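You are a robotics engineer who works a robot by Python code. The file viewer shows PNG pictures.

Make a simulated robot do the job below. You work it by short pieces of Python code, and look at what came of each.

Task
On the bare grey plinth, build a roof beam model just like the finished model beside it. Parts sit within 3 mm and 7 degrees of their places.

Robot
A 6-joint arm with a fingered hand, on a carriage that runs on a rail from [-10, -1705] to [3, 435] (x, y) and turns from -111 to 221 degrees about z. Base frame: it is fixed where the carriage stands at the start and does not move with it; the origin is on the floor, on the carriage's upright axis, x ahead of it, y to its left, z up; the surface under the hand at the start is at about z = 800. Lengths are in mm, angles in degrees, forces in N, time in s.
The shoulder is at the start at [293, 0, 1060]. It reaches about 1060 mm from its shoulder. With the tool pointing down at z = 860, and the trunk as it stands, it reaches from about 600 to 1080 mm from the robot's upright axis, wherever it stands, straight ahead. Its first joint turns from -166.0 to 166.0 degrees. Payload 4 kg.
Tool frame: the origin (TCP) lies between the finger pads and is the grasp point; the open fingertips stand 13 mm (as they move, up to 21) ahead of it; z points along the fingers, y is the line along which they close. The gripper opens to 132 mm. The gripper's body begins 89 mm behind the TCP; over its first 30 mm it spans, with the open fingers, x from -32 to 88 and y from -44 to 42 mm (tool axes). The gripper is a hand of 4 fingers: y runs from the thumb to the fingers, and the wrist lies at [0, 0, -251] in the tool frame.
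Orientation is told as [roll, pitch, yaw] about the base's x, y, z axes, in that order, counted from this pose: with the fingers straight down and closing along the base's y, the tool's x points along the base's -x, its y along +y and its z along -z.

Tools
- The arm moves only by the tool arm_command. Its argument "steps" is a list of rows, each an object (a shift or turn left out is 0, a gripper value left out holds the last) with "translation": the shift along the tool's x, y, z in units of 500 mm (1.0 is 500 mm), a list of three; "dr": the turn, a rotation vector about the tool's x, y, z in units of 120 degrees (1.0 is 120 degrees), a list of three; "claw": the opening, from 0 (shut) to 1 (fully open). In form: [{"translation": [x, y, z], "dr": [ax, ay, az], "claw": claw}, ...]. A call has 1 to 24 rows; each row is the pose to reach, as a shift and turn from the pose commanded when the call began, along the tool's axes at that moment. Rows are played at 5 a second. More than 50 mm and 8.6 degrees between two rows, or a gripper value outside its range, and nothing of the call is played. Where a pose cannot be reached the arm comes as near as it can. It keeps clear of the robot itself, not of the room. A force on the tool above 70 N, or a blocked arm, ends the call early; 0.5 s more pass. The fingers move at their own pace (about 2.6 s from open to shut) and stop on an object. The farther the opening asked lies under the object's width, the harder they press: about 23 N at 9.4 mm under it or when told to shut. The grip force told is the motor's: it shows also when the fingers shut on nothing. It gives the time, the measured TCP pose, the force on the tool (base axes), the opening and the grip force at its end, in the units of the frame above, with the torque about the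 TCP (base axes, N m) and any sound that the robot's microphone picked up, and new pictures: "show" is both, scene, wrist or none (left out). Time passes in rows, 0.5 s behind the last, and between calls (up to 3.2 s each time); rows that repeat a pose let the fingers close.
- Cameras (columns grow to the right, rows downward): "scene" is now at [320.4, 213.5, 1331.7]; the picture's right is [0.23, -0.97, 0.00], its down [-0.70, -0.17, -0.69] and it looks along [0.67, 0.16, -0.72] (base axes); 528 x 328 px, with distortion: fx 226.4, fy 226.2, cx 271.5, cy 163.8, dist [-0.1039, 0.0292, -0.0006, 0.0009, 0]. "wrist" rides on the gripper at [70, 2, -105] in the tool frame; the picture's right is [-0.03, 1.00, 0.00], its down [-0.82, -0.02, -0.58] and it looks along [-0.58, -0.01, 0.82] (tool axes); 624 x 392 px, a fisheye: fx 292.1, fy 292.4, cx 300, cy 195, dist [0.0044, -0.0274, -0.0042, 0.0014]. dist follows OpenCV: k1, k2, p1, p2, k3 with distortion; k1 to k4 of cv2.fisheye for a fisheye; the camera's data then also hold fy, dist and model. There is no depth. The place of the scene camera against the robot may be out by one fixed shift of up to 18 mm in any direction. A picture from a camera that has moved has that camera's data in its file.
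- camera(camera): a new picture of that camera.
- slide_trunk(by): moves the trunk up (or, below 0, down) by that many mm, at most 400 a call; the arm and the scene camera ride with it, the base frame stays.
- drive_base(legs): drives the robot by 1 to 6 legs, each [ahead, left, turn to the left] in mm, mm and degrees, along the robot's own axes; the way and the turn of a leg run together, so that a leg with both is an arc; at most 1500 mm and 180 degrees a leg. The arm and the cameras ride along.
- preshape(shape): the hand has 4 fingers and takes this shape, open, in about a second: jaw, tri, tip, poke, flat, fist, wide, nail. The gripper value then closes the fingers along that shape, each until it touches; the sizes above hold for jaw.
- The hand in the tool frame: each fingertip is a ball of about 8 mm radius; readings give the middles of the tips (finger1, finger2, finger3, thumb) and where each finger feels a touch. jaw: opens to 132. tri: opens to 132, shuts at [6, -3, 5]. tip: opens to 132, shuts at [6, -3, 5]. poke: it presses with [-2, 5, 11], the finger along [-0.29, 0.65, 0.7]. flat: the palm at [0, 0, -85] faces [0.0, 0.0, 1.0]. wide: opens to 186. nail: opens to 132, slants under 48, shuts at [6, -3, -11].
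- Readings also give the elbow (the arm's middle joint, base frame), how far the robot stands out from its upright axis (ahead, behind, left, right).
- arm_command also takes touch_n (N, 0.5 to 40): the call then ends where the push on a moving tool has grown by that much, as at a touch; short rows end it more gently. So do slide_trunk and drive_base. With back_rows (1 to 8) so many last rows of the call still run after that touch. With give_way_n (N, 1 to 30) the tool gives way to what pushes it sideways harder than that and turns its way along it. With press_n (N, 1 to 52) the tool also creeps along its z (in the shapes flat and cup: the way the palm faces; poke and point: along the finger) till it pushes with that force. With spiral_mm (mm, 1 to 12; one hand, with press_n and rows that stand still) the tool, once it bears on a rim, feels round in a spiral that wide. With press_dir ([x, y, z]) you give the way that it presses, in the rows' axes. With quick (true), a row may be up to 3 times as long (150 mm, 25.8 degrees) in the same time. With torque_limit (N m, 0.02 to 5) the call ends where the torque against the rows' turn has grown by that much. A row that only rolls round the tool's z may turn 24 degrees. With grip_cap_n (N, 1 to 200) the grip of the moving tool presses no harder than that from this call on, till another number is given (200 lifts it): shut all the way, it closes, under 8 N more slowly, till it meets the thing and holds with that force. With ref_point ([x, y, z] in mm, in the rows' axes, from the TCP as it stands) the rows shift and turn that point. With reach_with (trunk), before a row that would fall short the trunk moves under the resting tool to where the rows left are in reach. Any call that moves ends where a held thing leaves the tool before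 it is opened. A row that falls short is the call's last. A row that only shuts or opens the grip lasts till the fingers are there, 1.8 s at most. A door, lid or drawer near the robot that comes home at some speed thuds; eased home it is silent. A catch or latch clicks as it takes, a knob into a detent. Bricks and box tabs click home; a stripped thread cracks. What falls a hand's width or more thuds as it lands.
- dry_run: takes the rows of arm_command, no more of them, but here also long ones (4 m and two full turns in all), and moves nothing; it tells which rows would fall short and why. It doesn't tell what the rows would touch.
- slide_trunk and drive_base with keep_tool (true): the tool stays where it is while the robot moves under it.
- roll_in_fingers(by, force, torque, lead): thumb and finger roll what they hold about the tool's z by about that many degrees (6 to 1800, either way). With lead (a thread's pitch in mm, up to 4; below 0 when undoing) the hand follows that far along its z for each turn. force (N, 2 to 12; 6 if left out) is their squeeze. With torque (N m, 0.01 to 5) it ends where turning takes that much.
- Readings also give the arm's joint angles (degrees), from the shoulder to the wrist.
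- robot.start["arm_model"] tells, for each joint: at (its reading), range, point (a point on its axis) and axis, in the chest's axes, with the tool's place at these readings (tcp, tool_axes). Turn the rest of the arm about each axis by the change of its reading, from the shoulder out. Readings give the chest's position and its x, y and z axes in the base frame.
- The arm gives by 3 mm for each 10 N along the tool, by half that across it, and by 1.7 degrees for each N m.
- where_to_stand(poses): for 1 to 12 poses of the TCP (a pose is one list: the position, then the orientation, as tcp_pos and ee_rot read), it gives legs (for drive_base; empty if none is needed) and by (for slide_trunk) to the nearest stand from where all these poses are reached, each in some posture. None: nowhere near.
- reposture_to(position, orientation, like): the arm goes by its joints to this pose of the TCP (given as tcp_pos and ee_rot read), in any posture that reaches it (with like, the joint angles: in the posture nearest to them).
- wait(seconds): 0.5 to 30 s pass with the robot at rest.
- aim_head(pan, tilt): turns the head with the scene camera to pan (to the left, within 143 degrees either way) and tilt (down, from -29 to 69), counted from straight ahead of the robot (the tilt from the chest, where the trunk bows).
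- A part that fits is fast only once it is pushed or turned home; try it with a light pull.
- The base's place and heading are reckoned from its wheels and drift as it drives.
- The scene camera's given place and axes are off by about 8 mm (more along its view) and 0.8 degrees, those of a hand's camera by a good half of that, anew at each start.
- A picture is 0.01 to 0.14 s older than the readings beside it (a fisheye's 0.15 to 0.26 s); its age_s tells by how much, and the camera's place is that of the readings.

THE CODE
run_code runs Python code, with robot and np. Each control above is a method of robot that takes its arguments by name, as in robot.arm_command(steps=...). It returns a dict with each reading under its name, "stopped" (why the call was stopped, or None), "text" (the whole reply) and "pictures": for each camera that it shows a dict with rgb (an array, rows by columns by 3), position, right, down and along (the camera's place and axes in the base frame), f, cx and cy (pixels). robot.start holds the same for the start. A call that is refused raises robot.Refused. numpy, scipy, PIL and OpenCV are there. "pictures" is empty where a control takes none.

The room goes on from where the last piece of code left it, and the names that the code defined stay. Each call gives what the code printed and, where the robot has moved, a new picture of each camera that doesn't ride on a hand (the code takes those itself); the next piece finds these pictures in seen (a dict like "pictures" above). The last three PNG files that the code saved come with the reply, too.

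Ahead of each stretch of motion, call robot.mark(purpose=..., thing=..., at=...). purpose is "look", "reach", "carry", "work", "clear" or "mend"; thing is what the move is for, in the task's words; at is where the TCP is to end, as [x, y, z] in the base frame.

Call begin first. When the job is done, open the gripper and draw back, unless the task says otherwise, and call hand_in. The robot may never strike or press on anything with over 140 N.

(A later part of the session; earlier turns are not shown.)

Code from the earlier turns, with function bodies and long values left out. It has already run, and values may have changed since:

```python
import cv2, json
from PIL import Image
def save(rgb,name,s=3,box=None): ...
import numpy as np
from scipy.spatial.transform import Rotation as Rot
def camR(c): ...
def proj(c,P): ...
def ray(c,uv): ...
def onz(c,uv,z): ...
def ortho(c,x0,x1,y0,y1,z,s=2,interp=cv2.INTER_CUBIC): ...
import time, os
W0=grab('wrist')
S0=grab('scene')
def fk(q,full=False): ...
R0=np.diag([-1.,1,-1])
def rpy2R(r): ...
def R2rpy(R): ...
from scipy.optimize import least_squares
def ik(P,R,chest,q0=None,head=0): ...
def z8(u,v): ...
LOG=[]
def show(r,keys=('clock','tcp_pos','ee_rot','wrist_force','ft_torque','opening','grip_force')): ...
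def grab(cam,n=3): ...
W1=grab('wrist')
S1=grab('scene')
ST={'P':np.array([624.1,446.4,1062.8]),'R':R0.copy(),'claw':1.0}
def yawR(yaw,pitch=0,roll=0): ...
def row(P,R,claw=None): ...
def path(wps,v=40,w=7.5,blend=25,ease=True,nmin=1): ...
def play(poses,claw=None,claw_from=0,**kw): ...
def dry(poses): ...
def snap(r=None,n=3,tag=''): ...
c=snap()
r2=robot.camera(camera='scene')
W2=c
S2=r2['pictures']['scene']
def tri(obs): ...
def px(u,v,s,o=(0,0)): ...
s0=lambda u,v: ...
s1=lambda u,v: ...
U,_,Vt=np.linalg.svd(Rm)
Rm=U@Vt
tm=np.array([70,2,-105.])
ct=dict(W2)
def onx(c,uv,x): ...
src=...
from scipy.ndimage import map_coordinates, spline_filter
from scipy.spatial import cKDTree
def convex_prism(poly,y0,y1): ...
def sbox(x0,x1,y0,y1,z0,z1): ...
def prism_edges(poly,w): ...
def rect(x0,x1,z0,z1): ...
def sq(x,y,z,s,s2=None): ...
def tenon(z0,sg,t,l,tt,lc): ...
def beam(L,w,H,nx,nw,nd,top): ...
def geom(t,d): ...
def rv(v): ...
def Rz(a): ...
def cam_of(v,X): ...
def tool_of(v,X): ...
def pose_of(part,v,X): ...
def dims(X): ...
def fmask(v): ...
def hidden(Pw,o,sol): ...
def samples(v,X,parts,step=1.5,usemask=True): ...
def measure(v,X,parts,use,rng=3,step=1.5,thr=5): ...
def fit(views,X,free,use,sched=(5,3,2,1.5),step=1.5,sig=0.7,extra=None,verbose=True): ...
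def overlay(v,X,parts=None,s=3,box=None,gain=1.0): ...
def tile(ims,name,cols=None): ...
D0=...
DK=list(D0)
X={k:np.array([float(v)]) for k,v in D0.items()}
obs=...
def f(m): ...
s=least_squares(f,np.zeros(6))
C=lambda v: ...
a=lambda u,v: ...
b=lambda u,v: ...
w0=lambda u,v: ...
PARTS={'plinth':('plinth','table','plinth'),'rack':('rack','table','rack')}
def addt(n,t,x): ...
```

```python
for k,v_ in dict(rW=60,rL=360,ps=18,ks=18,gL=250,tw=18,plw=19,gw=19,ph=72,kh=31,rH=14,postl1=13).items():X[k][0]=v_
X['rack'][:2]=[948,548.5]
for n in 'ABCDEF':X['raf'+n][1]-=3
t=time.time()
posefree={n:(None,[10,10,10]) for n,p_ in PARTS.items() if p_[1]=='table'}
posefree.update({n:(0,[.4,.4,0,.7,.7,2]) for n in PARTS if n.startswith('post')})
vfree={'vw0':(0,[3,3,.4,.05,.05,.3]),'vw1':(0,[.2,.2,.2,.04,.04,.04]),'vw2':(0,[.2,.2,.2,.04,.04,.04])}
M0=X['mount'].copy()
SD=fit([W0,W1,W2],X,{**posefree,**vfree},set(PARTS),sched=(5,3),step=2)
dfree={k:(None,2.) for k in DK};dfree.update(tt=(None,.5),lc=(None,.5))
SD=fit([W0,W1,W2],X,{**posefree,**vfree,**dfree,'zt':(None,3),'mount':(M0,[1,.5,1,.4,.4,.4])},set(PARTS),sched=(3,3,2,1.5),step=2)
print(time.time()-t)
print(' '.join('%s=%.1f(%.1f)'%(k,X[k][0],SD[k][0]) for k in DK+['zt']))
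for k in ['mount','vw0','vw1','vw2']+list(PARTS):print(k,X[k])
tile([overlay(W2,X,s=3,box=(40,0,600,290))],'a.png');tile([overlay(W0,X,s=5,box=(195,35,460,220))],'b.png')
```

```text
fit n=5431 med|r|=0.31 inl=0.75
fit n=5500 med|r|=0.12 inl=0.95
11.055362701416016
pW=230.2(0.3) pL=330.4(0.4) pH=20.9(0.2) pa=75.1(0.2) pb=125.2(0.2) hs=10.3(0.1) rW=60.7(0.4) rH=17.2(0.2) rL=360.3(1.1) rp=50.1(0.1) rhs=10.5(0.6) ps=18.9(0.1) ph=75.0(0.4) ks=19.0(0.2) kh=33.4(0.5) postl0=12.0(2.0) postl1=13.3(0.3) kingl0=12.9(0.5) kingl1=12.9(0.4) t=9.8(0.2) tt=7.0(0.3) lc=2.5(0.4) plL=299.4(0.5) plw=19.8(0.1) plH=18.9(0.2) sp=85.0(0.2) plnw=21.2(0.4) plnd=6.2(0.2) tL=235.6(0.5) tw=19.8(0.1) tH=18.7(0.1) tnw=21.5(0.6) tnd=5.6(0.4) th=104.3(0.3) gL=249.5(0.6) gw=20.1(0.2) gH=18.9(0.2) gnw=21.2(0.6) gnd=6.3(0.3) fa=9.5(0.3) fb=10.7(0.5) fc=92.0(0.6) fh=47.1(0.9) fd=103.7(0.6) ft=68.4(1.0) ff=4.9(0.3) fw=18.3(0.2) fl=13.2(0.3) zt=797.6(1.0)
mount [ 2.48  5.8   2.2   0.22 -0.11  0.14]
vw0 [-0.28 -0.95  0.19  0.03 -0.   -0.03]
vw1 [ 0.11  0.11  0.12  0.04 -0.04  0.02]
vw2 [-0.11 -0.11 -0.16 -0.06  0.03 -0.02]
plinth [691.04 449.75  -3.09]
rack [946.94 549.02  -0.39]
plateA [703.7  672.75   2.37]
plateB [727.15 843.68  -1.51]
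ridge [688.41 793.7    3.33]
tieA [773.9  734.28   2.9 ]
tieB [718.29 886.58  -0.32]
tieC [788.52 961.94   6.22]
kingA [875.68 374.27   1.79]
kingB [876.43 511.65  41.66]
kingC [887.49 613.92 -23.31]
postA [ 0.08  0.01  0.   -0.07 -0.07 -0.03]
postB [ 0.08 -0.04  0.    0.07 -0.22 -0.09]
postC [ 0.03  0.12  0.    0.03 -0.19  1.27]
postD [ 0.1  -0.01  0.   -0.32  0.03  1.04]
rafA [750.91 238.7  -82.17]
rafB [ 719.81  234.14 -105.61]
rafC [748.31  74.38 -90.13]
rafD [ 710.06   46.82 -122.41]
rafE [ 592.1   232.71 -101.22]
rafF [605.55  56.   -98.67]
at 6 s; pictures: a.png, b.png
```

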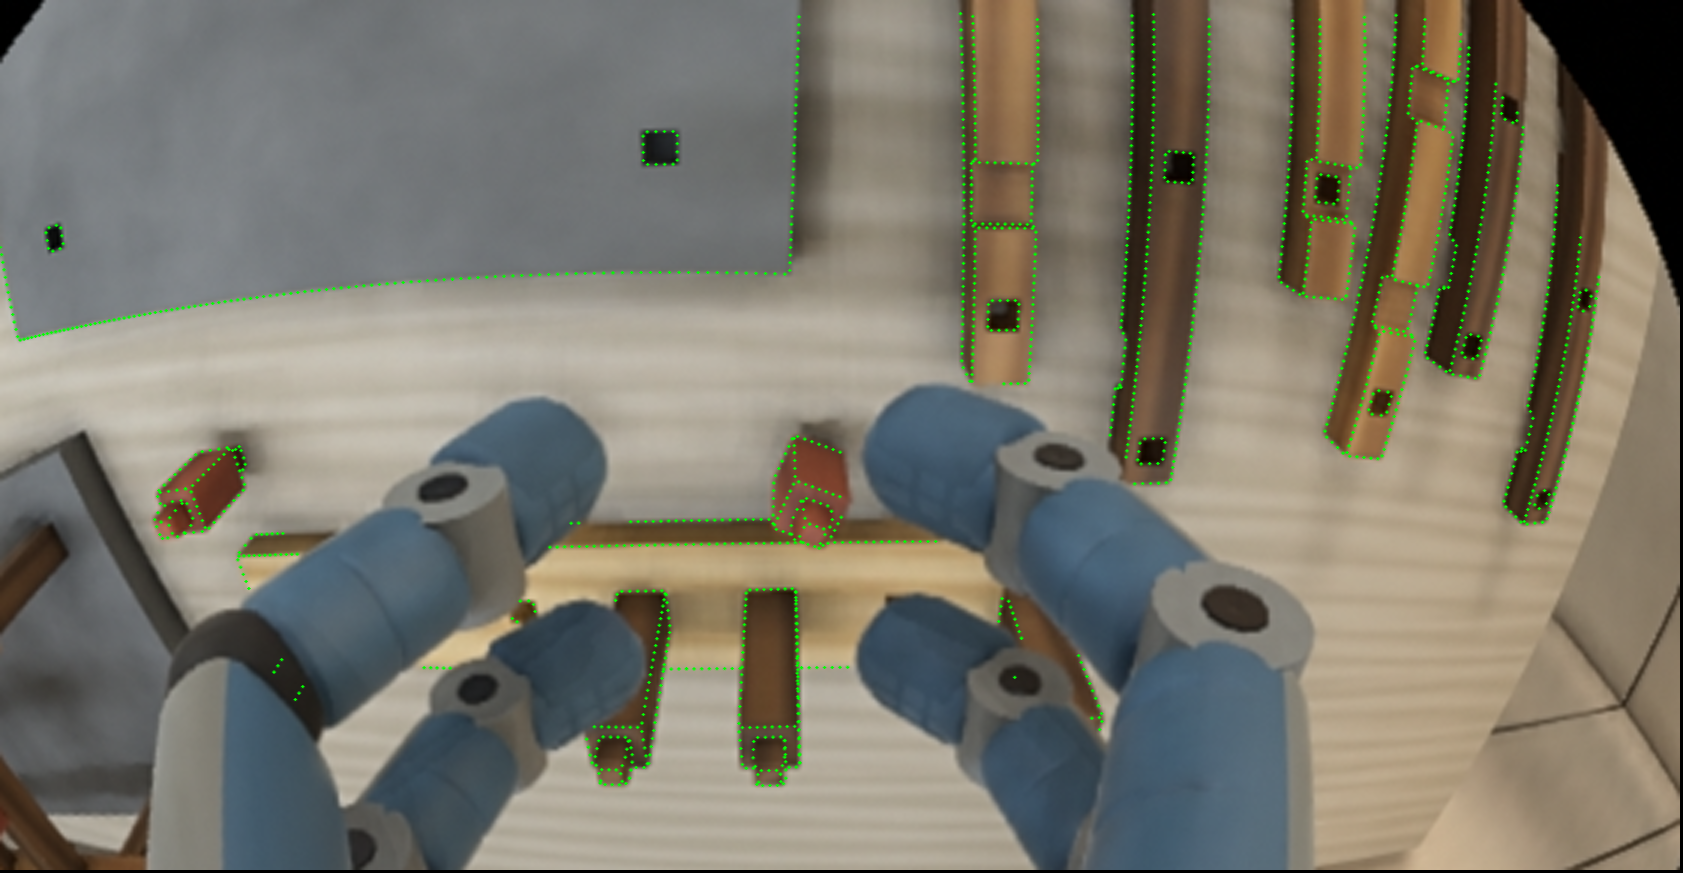

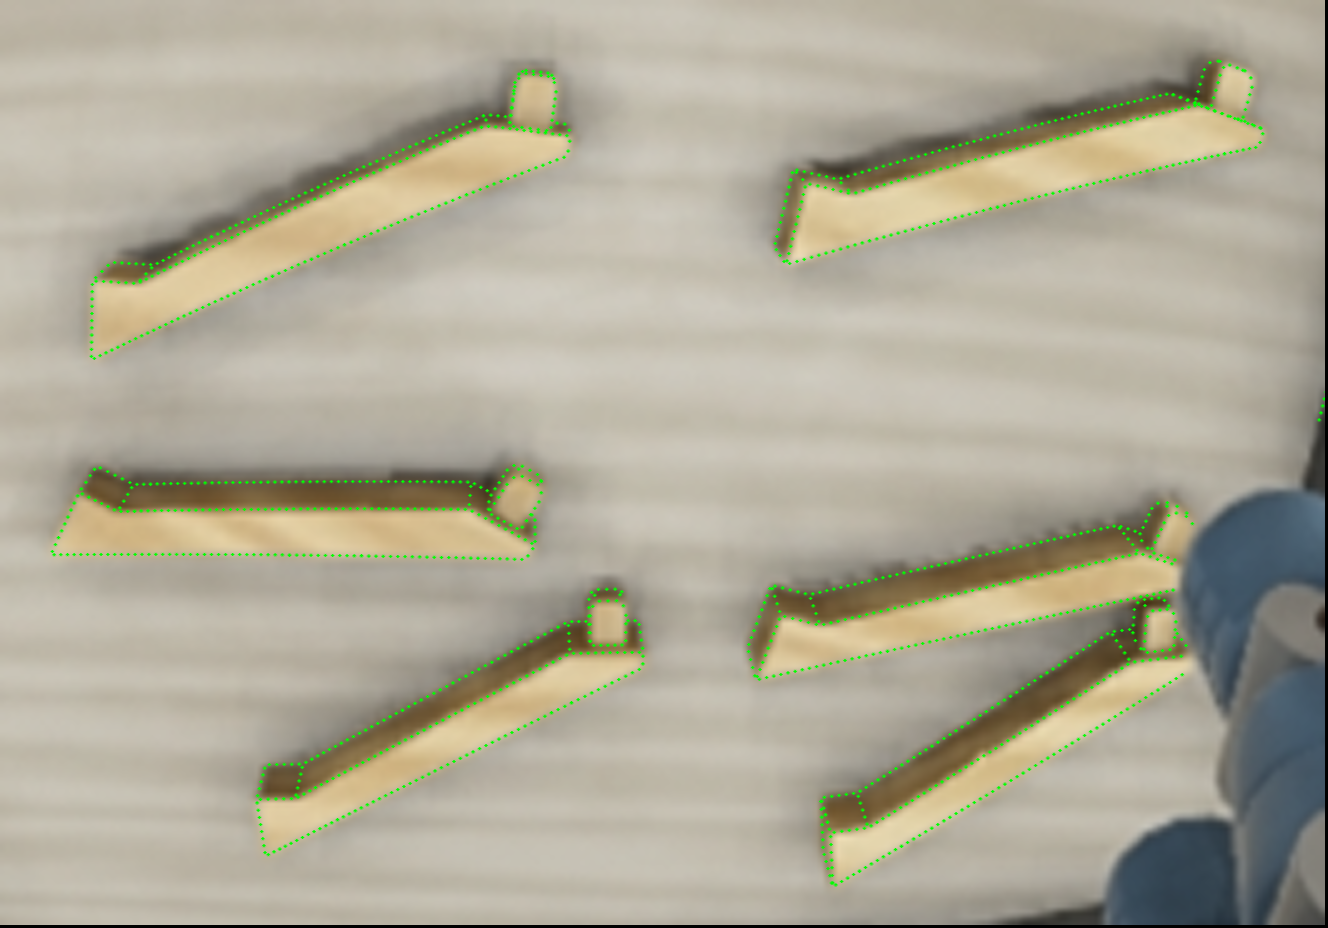

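```python
def assembly(base,pre):
    A={}
    def add(n,t,par,f):
        X.setdefault(pre+n,np.zeros(6));A[pre+n]=(t,'on',pre+n,par,f)
    for n,a,b in (('pBL',1,1),('pBR',1,-1),('pFL',-1,1),('pFR',-1,-1)): add(n,'post',base,lambda d,a=a,b=b:([a*d['pa'],b*d['pb'],0],0))
    for n,a in (('plB',1),('plF',-1)): add(n,'plate',base,lambda d,a=a:([a*d['pa'],0,d['ph']],90))
    zt=lambda d:d['ph']+d['plH']-d['plnd']-d['tnd']
    for n,b in (('L',1),('M',0),('R',-1)):
        add('t'+n,'tie',base,lambda d,b=b:([0,b*d['sp'],zt(d)],0))
        add('k'+n,'king',base,lambda d,b=b:([0,b*d['sp'],zt(d)+d['tH']],0))
        add('rF'+n,'rafter',base,lambda d,b=b:([-d['th'],b*d['sp'],zt(d)+d['tH']],0))
        add('rB'+n,'rafter',base,lambda d,b=b:([d['th'],b*d['sp'],zt(d)+d['tH']],180))
    add('g','ridge',base,lambda d:([0,0,zt(d)+d['tH']+d['kh']],90))
    return A
X['mplinth']=np.array([994.2,137.2,9.]);MP=('plinth','table','mplinth');MOD={'mplinth':MP,**assembly(MP,'m')}
ASM=assembly(PARTS['plinth'],'')
for v in (W0,W1,W2): v['parts'].update(MOD)
SD=fit([W0,W1,W2],X,{'mplinth':(None,5)},set(MOD),sched=(3,2,1.5));print(X['mplinth'])
for k,v in (('s0',S0),('s1',S1),('s2',S2)): v['tag']=k;v['parts']={**PARTS,**MOD}
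X['smount']=np.array([8.,0,0,0,0,0])
SD=fit([S0,S1],X,{'smount':(None,[8,8,8,1,1,1])},set(PARTS),sched=(5,3,2,1.5));print(X['smount'])
tile([overlay(W2,X,MOD,s=5,box=(0,135,130,330)),overlay(W0,X,MOD,s=5,box=(240,210,430,380))],'a.png')
tile([overlay(S0,X,MOD,s=7,box=(280,85,395,170)),overlay(S2,X,MOD,s=7,box=(385,105,525,195))],'b.png')
def PP(n,v=None): return pose_of({**PARTS,**ASM}[n] if isinstance(n,str) else n,v,X)
Pp,Rp=PP('postD');print(Pp)
G_R=yawR(0.3);G_P=Pp+[0,0,62]-G_R@np.array([18,0,5.])
r=play(path([(G_P+[0,0,48],G_R)],v=35),claw=36/132);show(r);W3=snap(tag='w3');W3['parts']={**PARTS,**MOD};X['vw3']=np.zeros(6)
tile([overlay(W3,X,s=2.5)],'c.png')
```

```text
fit n=2499 med|r|=0.44 inl=0.59
[994.79 139.61   9.73]
fit n=3628 med|r|=0.16 inl=0.87
[-1.46  7.16  2.   -0.39 -0.65  0.34]
[948.07 699.44 814.8 ]
None {'clock': 8.1, 'tcp_pos': [966.5, 698.8, 928.2], 'ee_rot': [0.0, -0.1, 0.0], 'wrist_force': [-0.6, -0.7, -0.2], 'ft_torque': [-0.02, 0.01, 0.0], 'opening': 35.4, 'grip_force': 0.0}
at 8 s; pictures: scene, a.png, b.png, c.png
```

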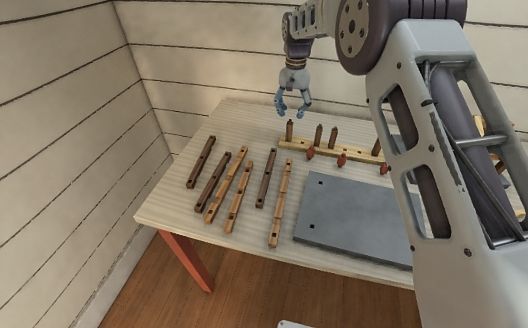

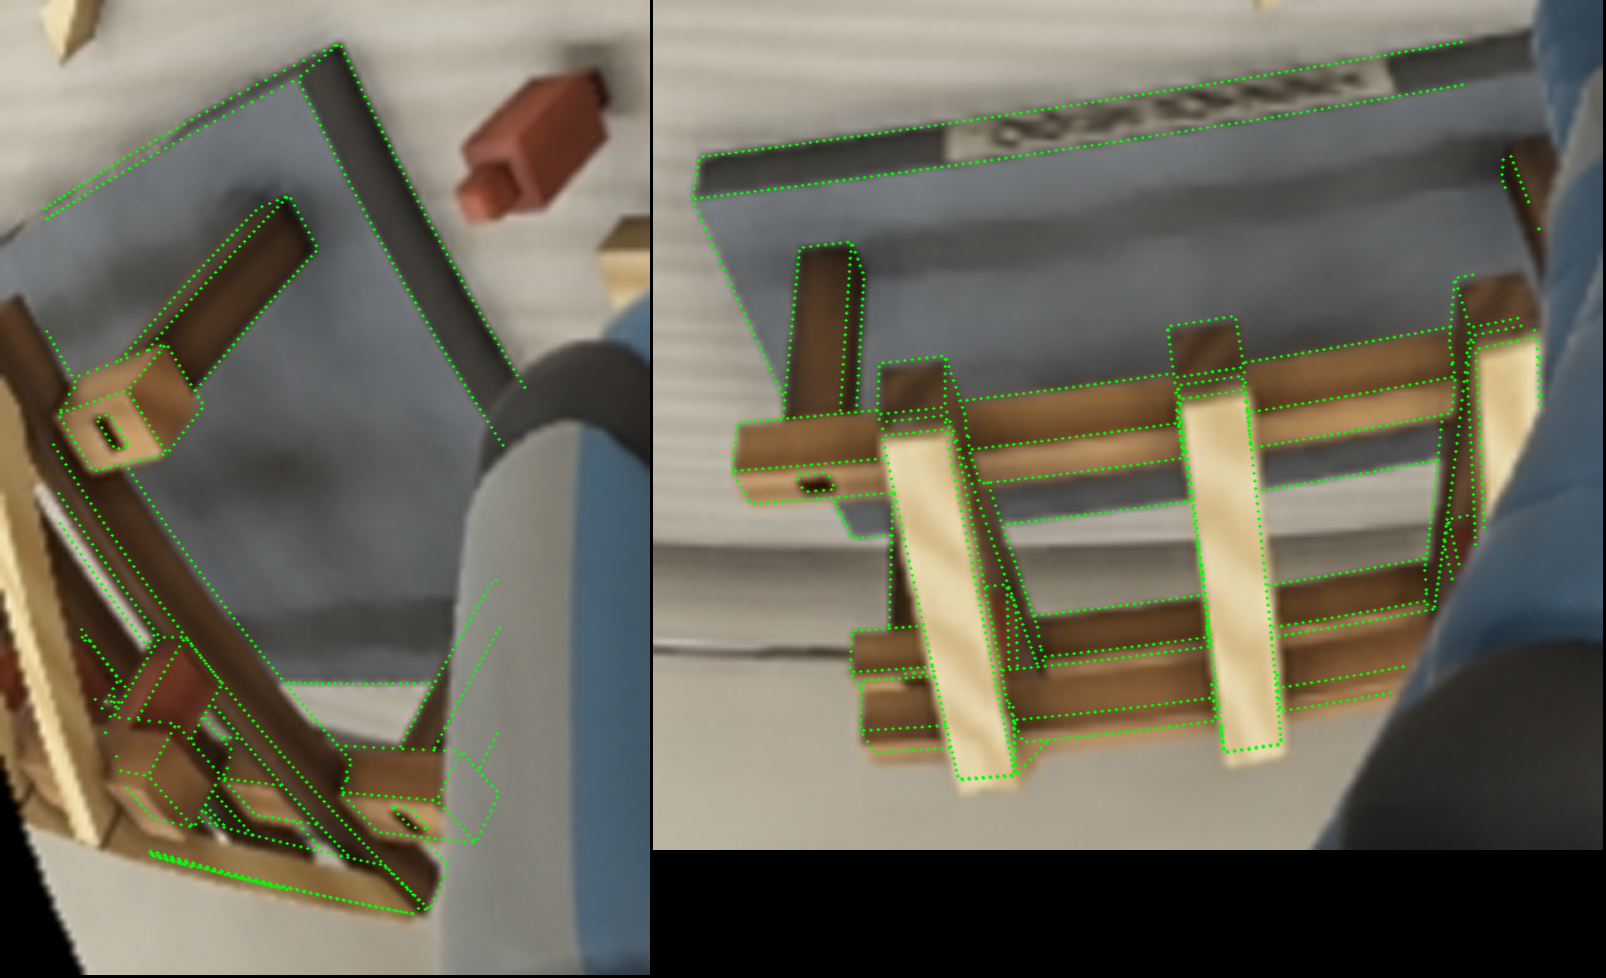

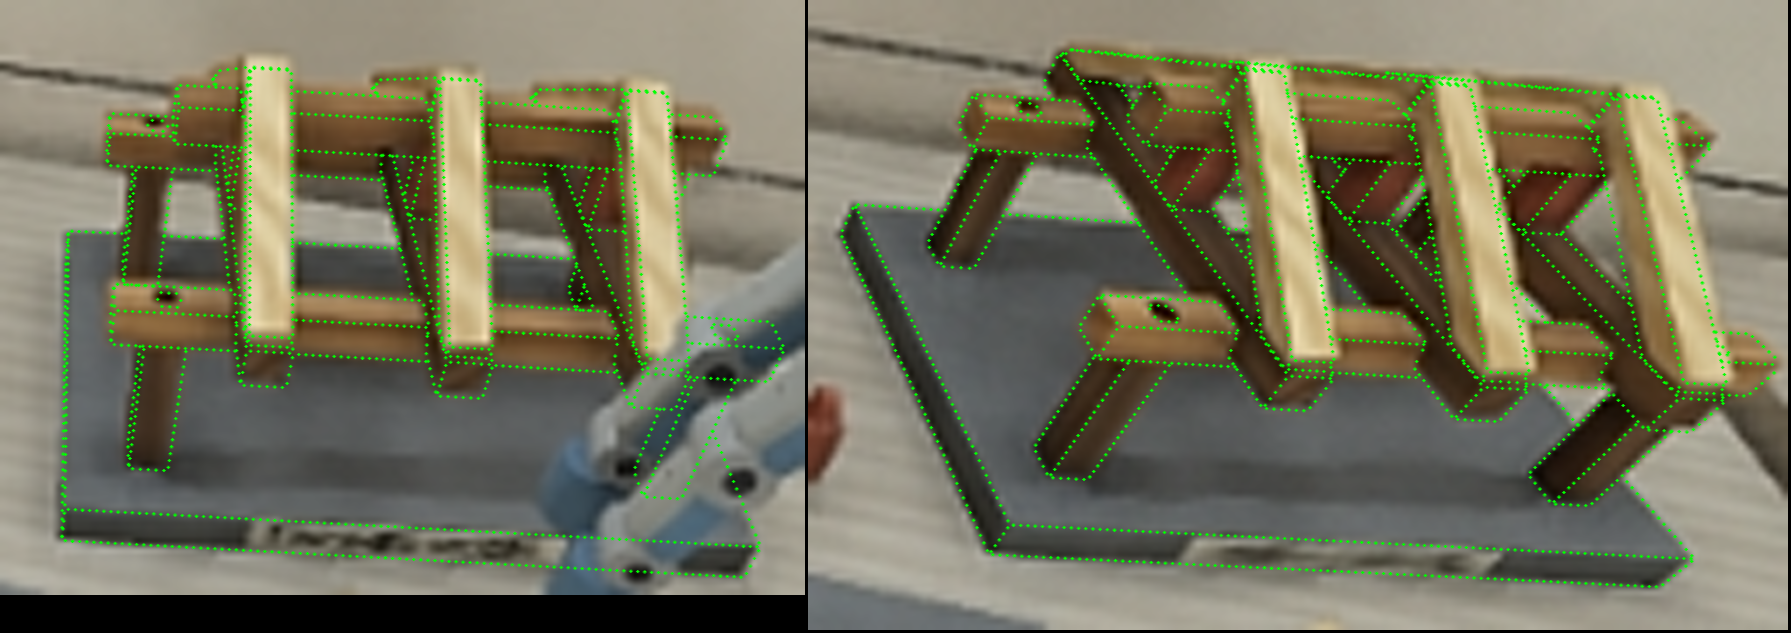

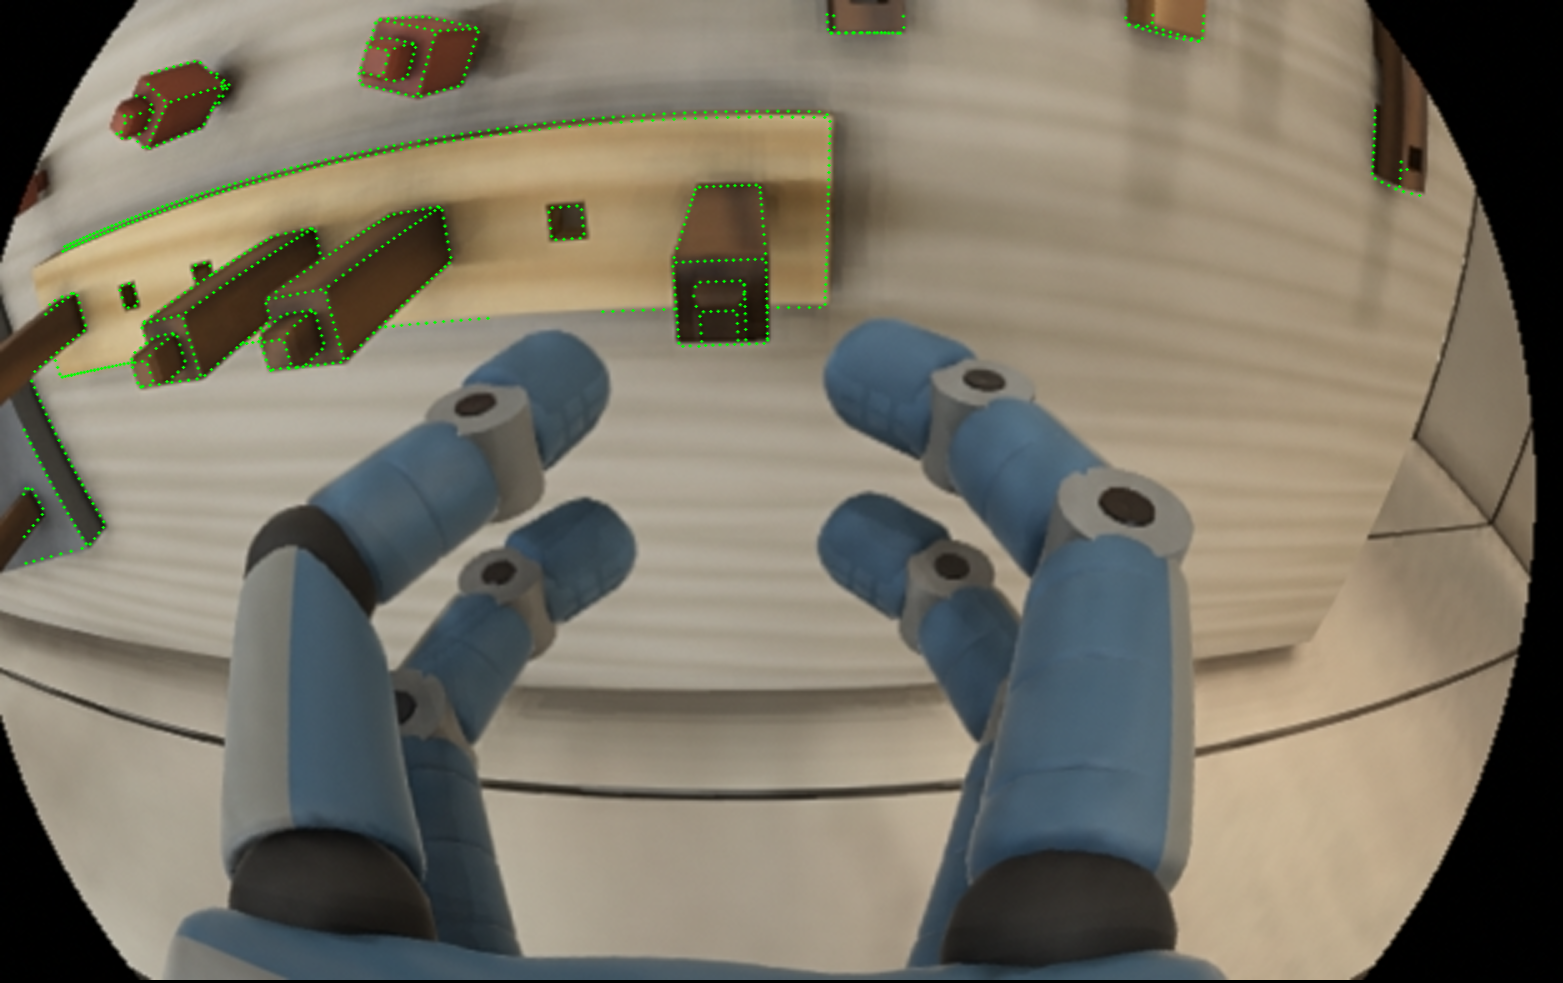

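```python
print(r['fingertips'],r['opening'],r['joint angles'],r['chest position'])
def cmd_est(n=8):
    """commanded pose from dry runs (nothing moves)"""
    ft=np.array(LOG[-1]['fingertips']);E=[]
    for i in range(n):
        off=np.array([1,1,1])*(i/n-.5)
        d=robot.dry_run(steps=[row(ST['P']+off,ST['R'])]);k=np.array(d['fingertips at the last pose, as now bent (base frame)']);E.append(k-off)
    return np.mean(E,0)
t=time.time();k=cmd_est();print(time.time()-t,k,k.mean(0),ST['P']);print((k-ST['P'])@ST['R'])
vfree['vw3']=(0,[.3,.3,.3,.05,.05,.05])
dfree={k:(None,1.5) for k in DK};dfree.update(tt=(None,.5),lc=(None,.5))
SD=fit([W0,W1,W2,W3],X,{**posefree,**vfree,**dfree,'mplinth':(None,5),'zt':(None,3),'mount':(M0,[1,.5,1,.4,.4,.4])},set(PARTS)|set(MOD),sched=(4,3,3,2,1.5,1.5),step=1.5)
print(' '.join('%s=%.1f(%.1f)'%(k,X[k][0],SD[k][0]) for k in DK+['zt']))
for k in ['mount','vw0','vw1','vw2','vw3','plinth','rack','postD']:print(k,X[k])
print(PP('postD')[0])
tile([overlay(W3,X,s=7,box=(40,0,180,160),gain=1.5),overlay(W3,X,s=7,box=(250,60,330,160),gain=2)],'a.png')
```

```text
[[17.7, 26.4, 6.6], [-17.5, 26.6, 5.5], [-18.2, -25.7, 4.8], [18.1, -26.1, 4.6]] 35.4 [-24.2, 54.6, 0.0, 55.6, 0.0, 69.8, -65.8] [295.4, 397.7, 1059.0]
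0.9210598468780518 [[948.06 725.19 923.69]
 [984.06 725.31 923.69]
 [984.31 673.31 924.69]
 [948.31 673.19 924.69]] [966.19 699.25 924.19] [966.07 699.53 929.8 ]
[[ 17.87  25.75   6.11]
 [-18.13  25.68   6.11]
 [-18.11 -26.32   5.11]
 [ 17.89 -26.25   5.11]]
fit n=11556 med|r|=0.15 inl=0.92
pW=230.4(0.2) pL=330.5(0.3) pH=21.1(0.1) pa=75.1(0.1) pb=125.2(0.1) hs=10.3(0.1) rW=60.2(0.1) rH=17.0(0.1) rL=361.4(0.4) rp=50.1(0.1) rhs=11.6(0.2) ps=19.1(0.1) ph=76.1(0.1) ks=19.1(0.1) kh=34.8(0.2) postl0=12.0(1.5) postl1=13.1(0.1) kingl0=12.0(0.3) kingl1=13.0(0.2) t=9.9(0.1) tt=7.4(0.1) lc=2.7(0.3) plL=299.6(0.3) plw=19.8(0.1) plH=19.3(0.1) sp=85.2(0.1) plnw=21.3(0.3) plnd=6.2(0.2) tL=236.1(0.3) tw=19.8(0.1) tH=18.9(0.1) tnw=21.8(0.6) tnd=4.3(0.2) th=104.5(0.2) gL=249.5(0.4) gw=20.0(0.2) gH=19.2(0.2) gnw=21.9(0.5) gnd=6.4(0.3) fa=9.6(0.2) fb=10.3(0.3) fc=91.3(0.4) fh=48.4(0.3) fd=102.9(0.3) ft=69.7(0.3) ff=4.9(0.2) fw=18.9(0.1) fl=13.1(0.3) zt=797.1(1.0)
mount [ 2.39  5.81  2.18  0.16 -0.15  0.16]
vw0 [ 0.35 -1.2   0.13  0.02 -0.03  0.03]
vw1 [ 0.1   0.03  0.2   0.03 -0.05  0.06]
vw2 [-0.07  0.08 -0.16 -0.06  0.08  0.03]
vw3 [-0.07 -0.26 -0.18  0.03 -0.03 -0.14]
plinth [690.92 449.9   -3.  ]
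rack [946.58 549.32  -0.27]
postD [-0.11  0.1   0.   -0.05 -0.19  0.24]
[947.16 699.87 814.17]
at 8 s; pictures: scene, a.png
```

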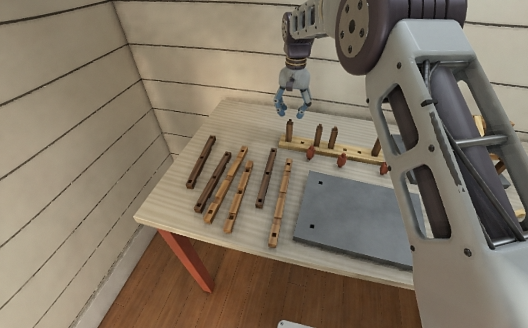

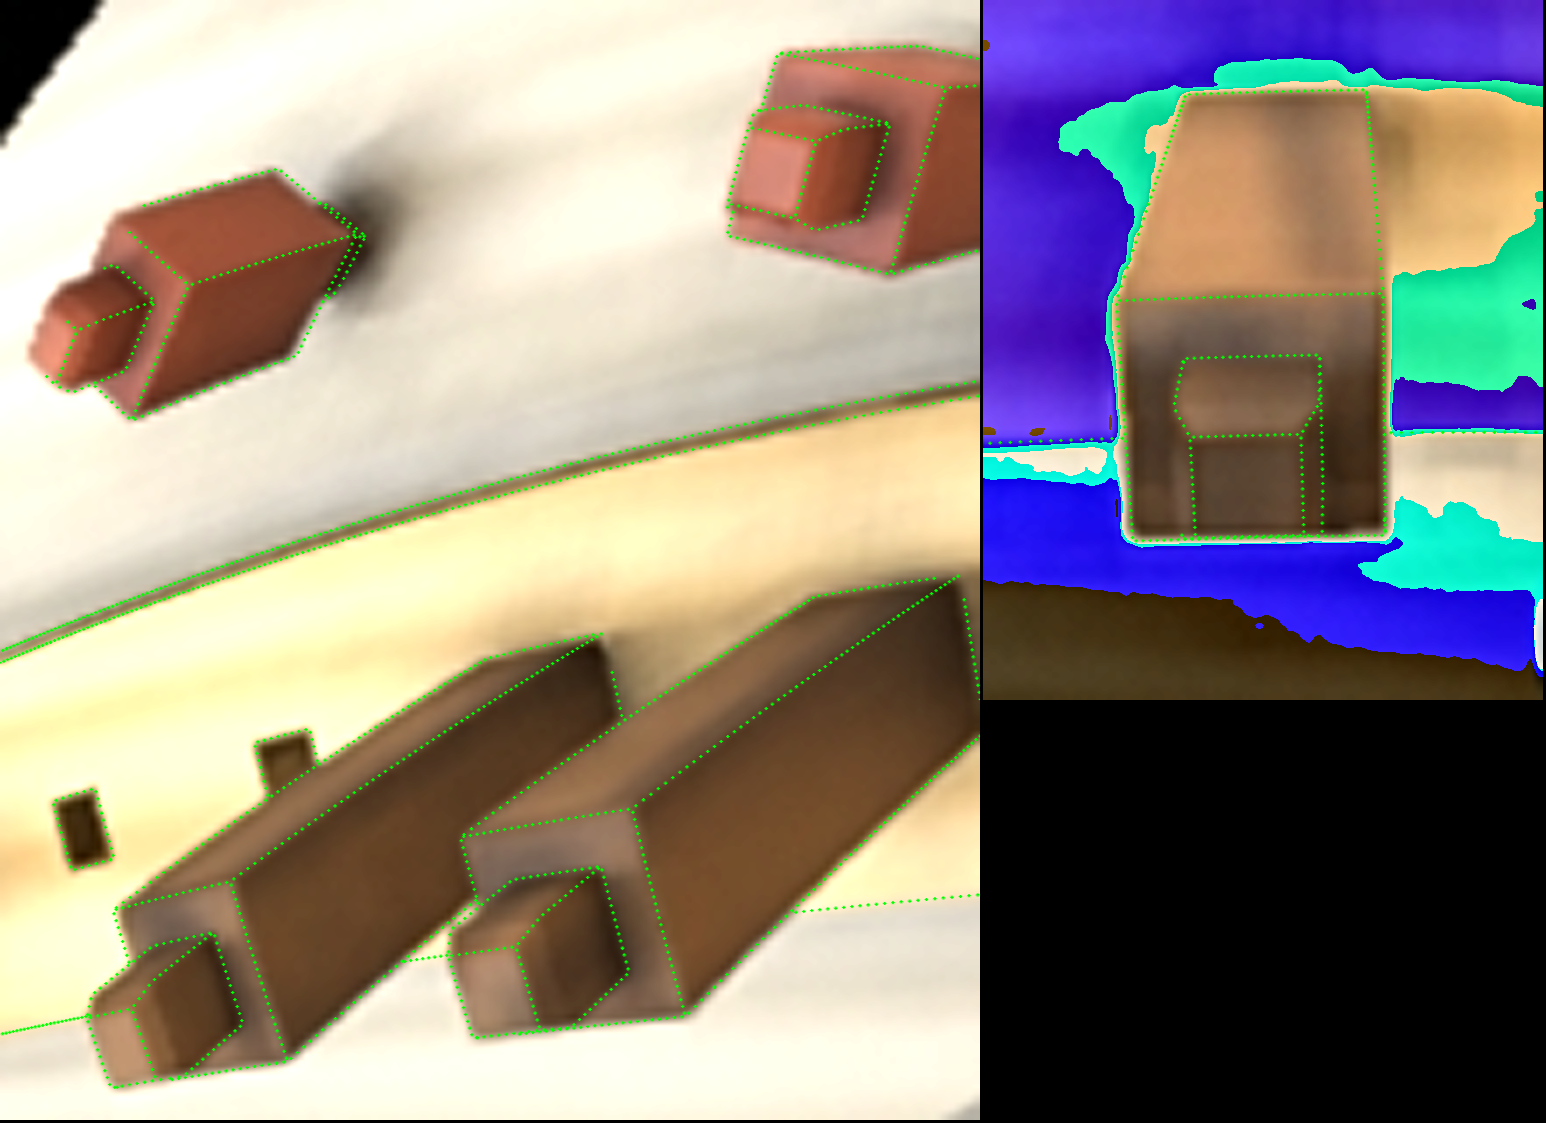

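```python
def overlay_(v,X,parts=None,s=3,box=None,gain=1.0,_o=overlay): return _o(v,X,parts,s,box,float(gain))
overlay=overlay_
def play(poses,claw=None,claw_from=0,claws=None,**kw):
    if claws is None: claws=[(claw if i>=claw_from else None) for i in range(len(poses))]
    rows=[row(P,R,c_) for (P,R),c_ in zip(poses,claws)]
    r=robot.arm_command(steps=rows,**kw)
    r['cmd0']=(ST['P'].copy(),ST['R'].copy());r['cmd']=poses[-1];LOG.append(r)
    ST['P']=np.array(poses[-1][0],float);ST['R']=poses[-1][1]
    return r
def show(r):
    print(r['stopped'],'t',r['clock'],'tcp',r['tcp_pos'],r['ee_rot'],'F',r['wrist_force'],'T',r['ft_torque'],'open',r['opening'],'grip',r['grip_force'],'tips',r['fingertips'])
    known=('clock','tcp_pos','ee_rot','wrist_force','ft_torque','opening','grip_force','shape','fingertips','joint angles','elbow','joints allow','trunk travel','robot x','stands out','chest','head pan')
    for l in r['text'].split('\n'):
        if not l.startswith(known):print('   ',l)
Pp,Rp=PP('postD');G_R=yawR(0.0);G_P=Pp+[0,0,62]-G_R@np.array([18,0,5.])+[0,0.3,0]
ps=path([(G_P,G_R)],v=22);r=play(ps+[ps[-1]]*2,claw=0,claw_from=len(ps));show(r)
W4=snap(tag='w4');W4['parts']={**PARTS};X['vw4']=np.zeros(6)
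tile([overlay(W4,X,s=4,box=(120,30,480,300))],'a.png')
```

```text
None t 10.9 tcp [964.7, 699.4, 880.9] [0.0, -0.1, 0.0] F [1.0, 0.0, 0.0] T [0.03, 0.0, -0.01] open 9.3 grip 15.6 tips [[18.5, 17.4, 6.5], [-17.2, 5.4, 6.2], [-17.7, -7.3, 5.9], [17.6, -16.2, 5.4]]
    mean force: [0.02, 0.03, 0.4]
    touch: [[18.3, 9.7, 5.1], -, -, [18.0, -10.2, 4.6]]
at 11 s; pictures: scene, a.png
```

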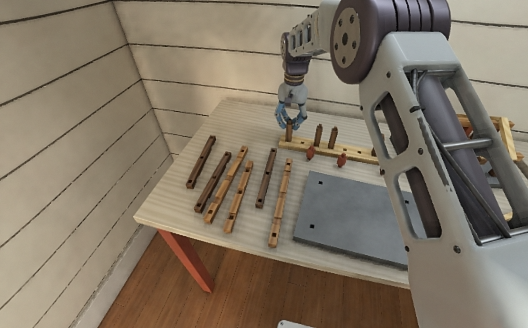

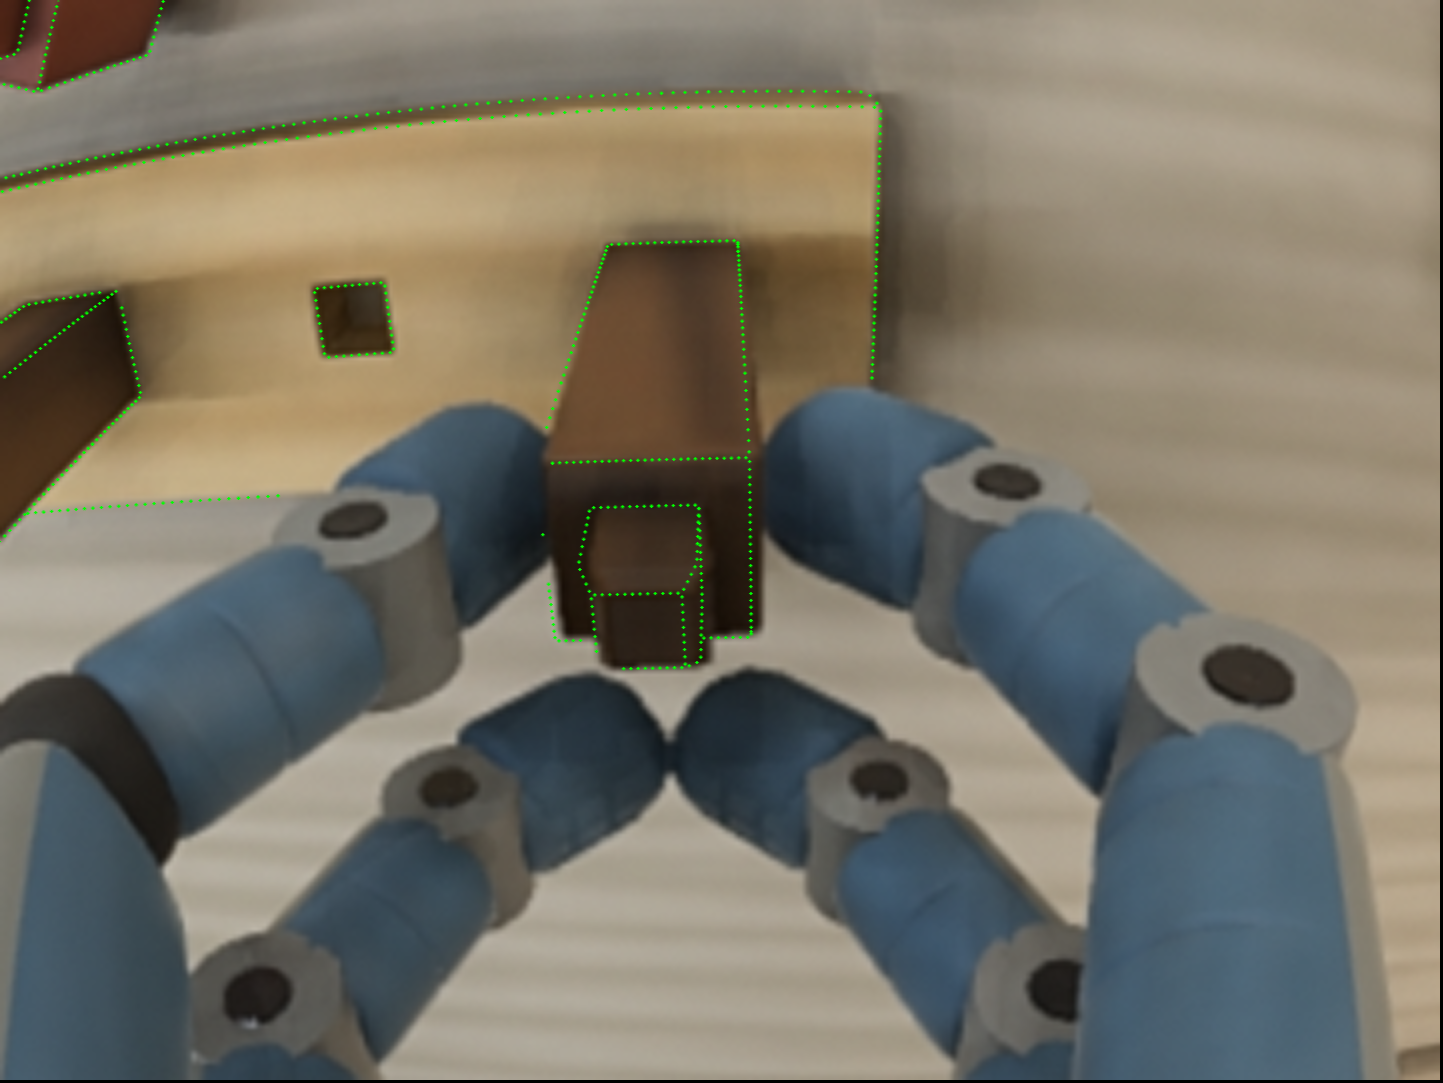

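```python
def take(n,v=None):
    """switch a part to the hand"""
    P,R=PP(n);X['h']=np.zeros(6);HELD.clear();HELD.update(name=n,part=(PARTS[n][0],'held','h',(ST['R'].T@(P-ST['P']),ST['R'].T@R)));del PARTS[n]
HELD={}
def hrel():
    P0,R0_=HELD['part'][3];return P0+X['h'][:3],rv(X['h'][3:])@R0_
def tool_for(P,R):
    p_,r_=hrel();Rt=R@r_.T;return np.array(P)-Rt@p_,Rt
NV=[10]
def look(n=3):
    NV[0]+=1;v=snap(n=n,tag='w%d'%NV[0]);X['v'+v['tag']]=np.zeros(6);v['parts']={**PARTS,**MOD}
    if HELD:v['parts']['held']=HELD['part']
    return v
def around(v,P,hw=60,hh=60):
    u=proj(cam_of(v,X),P)[0];return (u[0]-hw,u[1]-hh,u[0]+hw,u[1]+hh)
take('postD');W4['parts']={**PARTS,'held':HELD['part']}
SD=fit([W4],X,{'h':(None,[1,1,.3,2,2,3]),'vw4':(0,[.3,.3,.3,.05,.05,.05])},{'held','rack','postC','postB','kingC'},sched=(3,2,1.5));print(X['h'],SD['h'],X['vw4'])
Pt,Rt=PP('pBL');Pg,Rg=tool_for(Pt,Rt);print(Pt,Pg,R2rpy(Rg))
robot.mark(purpose='carry',thing='post',at=Pg.tolist())
r=play(path([(ST['P']+[0,0,75],ST['R']),(Pg+[20,15,75],Rg),(Pg+[0,0,21],Rg)],v=35,blend=25));show(r)
v=look();SD=fit([v],X,{'h':(None,[1,1,1,3,3,3]),'v'+v['tag']:(0,[1,1,1,.1,.1,.1])},{'held','plinth','plateA','tieA','kingB','kingC','rack'},sched=(4,3,2,1.5));print(X['h'],SD['h'],X['v'+v['tag']],SD['v'+v['tag']])
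tile([overlay(v,X,s=4,box=(150,0,450,220),gain=1.3)],'a.png')
```

```text
fit n=1545 med|r|=0.19 inl=0.89
[ 0.08 -0.06 -0.13  0.67 -0.07 -0.64] [0.12 0.14 0.22 0.1  0.1  0.34] [ 0.12  0.11  0.42  0.05 -0.05  0.06]
[772.52 571.02 818.21] [790.84 569.39 884.99] [ 0.72  0.26 -3.61]
None t 13.5 tcp [790.4, 568.9, 905.2] [0.5, 0.3, -3.6] F [0.3, -0.6, 0.4] T [0.01, -0.02, 0.0] open 10.2 grip 23.4 tips [[17.4, 14.0, 4.3], [-18.4, 3.5, 4.0], [-18.0, -5.6, 4.7], [17.6, -14.7, 4.4]]
    touch: [[17.8, 10.3, 4.2], -, -, [17.9, -10.8, 3.8]]
fit n=1611 med|r|=0.13 inl=0.92
[-0.4   0.9  -1.64 -0.23 -0.65 -0.51] [0.16 0.14 0.29 0.11 0.12 0.35] [ 0.33 -0.08  1.36 -0.16  0.01  0.  ] [0.09 0.09 0.08 0.03 0.04 0.02]
at 14 s; pictures: scene, a.png
```

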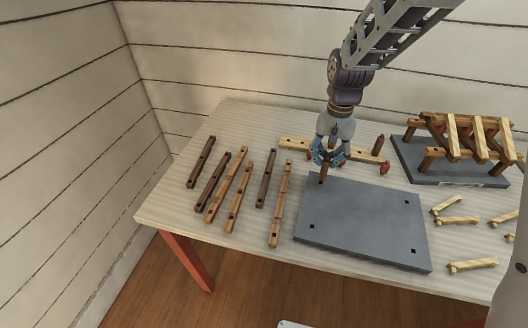

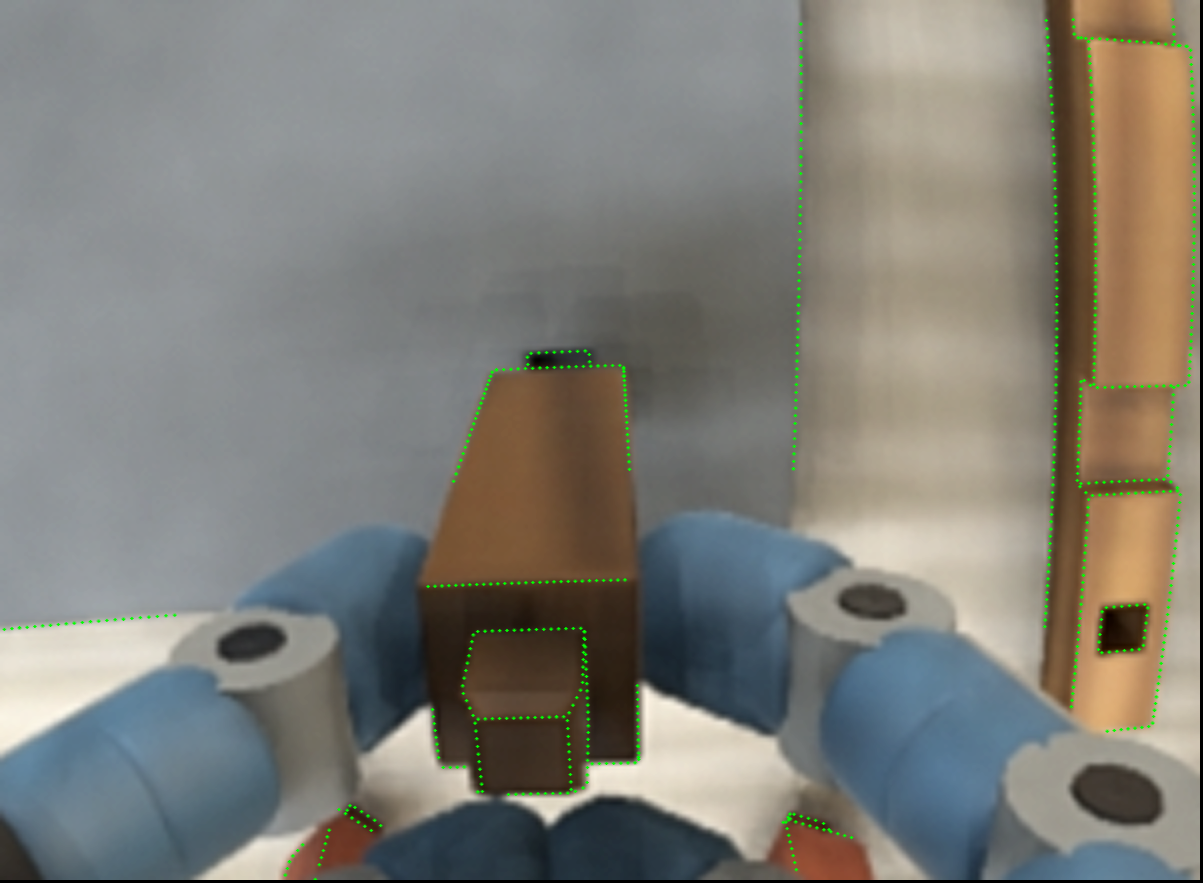

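```python
def take(n):
    P,R=PP(n);k='h%d'%len(LOG);X[k]=np.zeros(6);HELD.clear();HELD.update(name=n,k=k,part=(PARTS[n][0],'held',k,(ST['R'].T@(P-ST['P']),ST['R'].T@R)));del PARTS[n]
HELD['k']='h'
def hrel():
    P0,R0_=HELD['part'][3];x=X[HELD['k']];return P0+x[:3],rv(x[3:])@R0_
GV=[W0,W1,W2,W3,v]
def refit(views,dimsfree=True,intr=False,sched=(2,1.5)):
    fr={}
    names=set()
    for w_ in views:
        fr['v'+w_['tag']]=(0,[3,3,.4,.05,.05,.3]) if w_['tag']=='w0' else (0,[.3,.3,.3,.05,.05,.05])
        for n,p_ in w_['parts'].items():
            if p_[1]=='table':fr[p_[2]]=(None,5);names.add(n)
            elif n.startswith('post'):fr[p_[2]]=(0,[.4,.4,0,.7,.7,2]);names.add(n)
            elif n in MOD:names.add(n)
    if dimsfree: fr.update({k:(None,.7) for k in DK})
    if intr: fr['intr']=(0,[2,2,2,.005])
    fr.update(zt=(None,3),mount=(M0,[1,.5,1,.4,.4,.4]))
    return fit(views,X,fr,names,sched=sched,step=2)
SD=refit(GV,intr=True)
print(' '.join('%s=%.1f'%(k,X[k][0]) for k in DK+['zt']))
for k in ['mount','intr','plinth']+['v'+w_['tag'] for w_ in GV]:print(k,X[k],SD[k])
def align(v,target,use,hs=(1,1,1,3,3,3),sched=(3,2,1.5),free=None):
    """fit hand and held part in this picture; return the tool pose that seats the part"""
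    SD=fit([v],X,{HELD['k']:(None,hs),'v'+v['tag']:(0,[1,1,1,.1,.1,.1]),**(free or {})},set(use)|{'held'},sched=sched)
    Pt,Rt=PP(target) if not (isinstance(target,tuple) and len(target)==2) else target
    Ph,Rh=pose_of(HELD['part'],v,X);d=X['v'+v['tag']]
    Pg,Rg=tool_for(Pt,Rt);Pg=Pg-d[:3];Rg=rv(-d[3:])@Rg
    print('held',X[HELD['k']],'sd',SD[HELD['k']],'view',d,'| part-target',Ph-Pt,np.degrees(Rot.from_matrix(Rh@Rt.T).as_rotvec()))
    return Pg,Rg
Pg,Rg=align(v,'pBL',{'plinth','plateA','tieA','kingB','kingC','rack'});print(Pg,R2rpy(Rg),ST['P'])
```

```text
fit n=10592 med|r|=0.15 inl=0.93
pW=230.6 pL=330.5 pH=21.1 pa=75.3 pb=125.3 hs=10.3 rW=60.3 rH=17.0 rL=361.4 rp=50.2 rhs=11.7 ps=19.1 ph=76.1 ks=19.1 kh=34.8 postl0=12.0 postl1=13.1 kingl0=11.9 kingl1=13.1 t=9.9 tt=7.5 lc=2.7 plL=299.8 plw=19.8 plH=19.3 sp=85.2 plnw=21.4 plnd=6.2 tL=236.3 tw=19.9 tH=18.9 tnw=21.7 tnd=4.3 th=104.5 gL=249.7 gw=20.2 gH=19.2 gnw=21.8 gnd=6.3 fa=9.6 fb=10.2 fc=91.3 fh=48.4 fd=102.8 ft=69.8 ff=5.0 fw=18.9 fl=13.1 zt=796.6
mount [ 2.5   5.89  2.16  0.34 -0.15  0.19] [0.77 0.46 0.95 0.08 0.08 0.06]
intr [ 0.53  0.07  0.61 -0.  ] [0.36 0.32 0.32 0.  ]
plinth [691.05 449.93  -3.02] [0.8  0.5  0.07]
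vw0 [-0.07 -0.98 -0.15  0.04 -0.02 -0.05] [0.62 0.5  0.27 0.04 0.04 0.05]
vw1 [-0.07  0.02  0.06  0.06 -0.02  0.06] [0.24 0.24 0.21 0.03 0.03 0.03]
vw2 [-0.14  0.11 -0.46 -0.03  0.1   0.05] [0.17 0.17 0.16 0.03 0.03 0.03]
vw3 [-0.04 -0.06 -0.53  0.05 -0.02 -0.1 ] [0.23 0.24 0.21 0.03 0.04 0.03]
vw11 [ 0.25 -0.06  1.02 -0.13 -0.03 -0.  ] [0.18 0.17 0.17 0.03 0.03 0.03]
fit n=1626 med|r|=0.13 inl=0.93
held [-0.55  0.97 -1.77 -0.25 -0.77 -0.55] sd [0.15 0.14 0.29 0.11 0.12 0.35] view [ 0.34 -0.05  0.96 -0.13  0.    0.01] | part-target [ 0.76  0.71 24.14] [ 0.75 -0.76 -0.07]
[790.94 569.56 881.64] [-0.08  0.97 -3.55] [790.84 569.39 905.99]
at 14 s; pictures: none, as the robot has not moved
```

```python
def resync(r=None):
    """after a stop, recover the commanded pose from readings and dry runs"""
    r=r or LOG[-1];n=8;E=[]
    Rr=rpy2R(r['ee_rot']);Pr=np.array(r['tcp_pos'])
    for i in range(n):
        off=np.array([1,1,1.])*(i/n-.5+.5/n)
        d=robot.dry_run(steps=[{'translation':(Rr.T@off/500).tolist()}]);E.append(np.array(d['fingertips at the last pose, as now bent (base frame)'])-off)
    k=np.mean(E,0);ft=np.array(r['fingertips']);return k.mean(0)-Rr@ft.mean(0),Rr,(k-Pr)@Rr
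def fkw(r):
    P,R=fk(r['joint angles']);return P+np.array([295.4,397.5,r['chest position'][2]+.7])+FKO,R
FKO=np.zeros(3)
for r_ in LOG[2:]: print(fkw(r_)[0]-r_['cmd'][0],np.array(r_['tcp_pos'])-r_['cmd'][0],r_['chest position'],np.degrees(Rot.from_matrix(fkw(r_)[1]@r_['cmd'][1].T).as_rotvec()))
ps=[(Pg+[0,0,z],Rg) for z in (19,15,11,7,3,0,-3)]
r=play(ps,touch_n=6);show(r);print(Pg,fkw(r)[0],resync(r))
```

```text
[0.78 0.41 0.47] [ 0.  -1.   0.8] [295.4, 397.7, 1059.0] [ 0.   -0.01  0.  ]
[ 0.24 -0.49 -0.75] [ 0.43 -0.73 -1.6 ] [295.4, 397.7, 1059.0] [ 0.   -0.01 -0.3 ]
[-0.15 -0.3   0.54] [-0.46 -0.77 -0.27] [295.4, 397.7, 1058.9] [ 0.   -0.01  0.  ]
[-0.75 -0.98 -0.22] [-0.44 -0.49 -0.79] [295.5, 397.7, 1058.9] [-0.26  0.05 -0.08]
stopped in row 7: the force on the tool changed by as much as was asked; the commanded pose now lies on the row's line, as far along as the tool got t 15.6 tcp [791.1, 569.2, 884.0] [-0.3, 1.2, -3.7] F [1.0, 0.4, 1.7] T [0.05, 0.01, -0.01] open 10.6 grip 23.5 tips [[17.4, 14.0, 4.3], [-18.4, 3.5, 4.0], [-18.0, -5.6, 4.7], [17.6, -14.7, 4.4]]
    touch: [[18.4, 10.5, 3.4], -, -, [18.3, -10.2, 4.1]]
    stopped in row 7: the force on the tool changed by as much as was asked; the commanded pose now lies on the row's line, as far along as the tool got
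[790.94 569.56 881.64] [790.73 569.66 882.92] (array([790.73, 569.21, 883.2 ]), array([[-1.  ,  0.06, -0.02],
       [ 0.06,  1.  , -0.  ],
       [ 0.02, -0.01, -1.  ]]), array([[ 18.05,  13.93,   5.18],
       [-18.03,   4.12,   5.1 ],
       [-17.93,  -5.91,   5.16],
       [ 17.94, -14.99,   5.21]]))
at 16 s; pictures: scene
```

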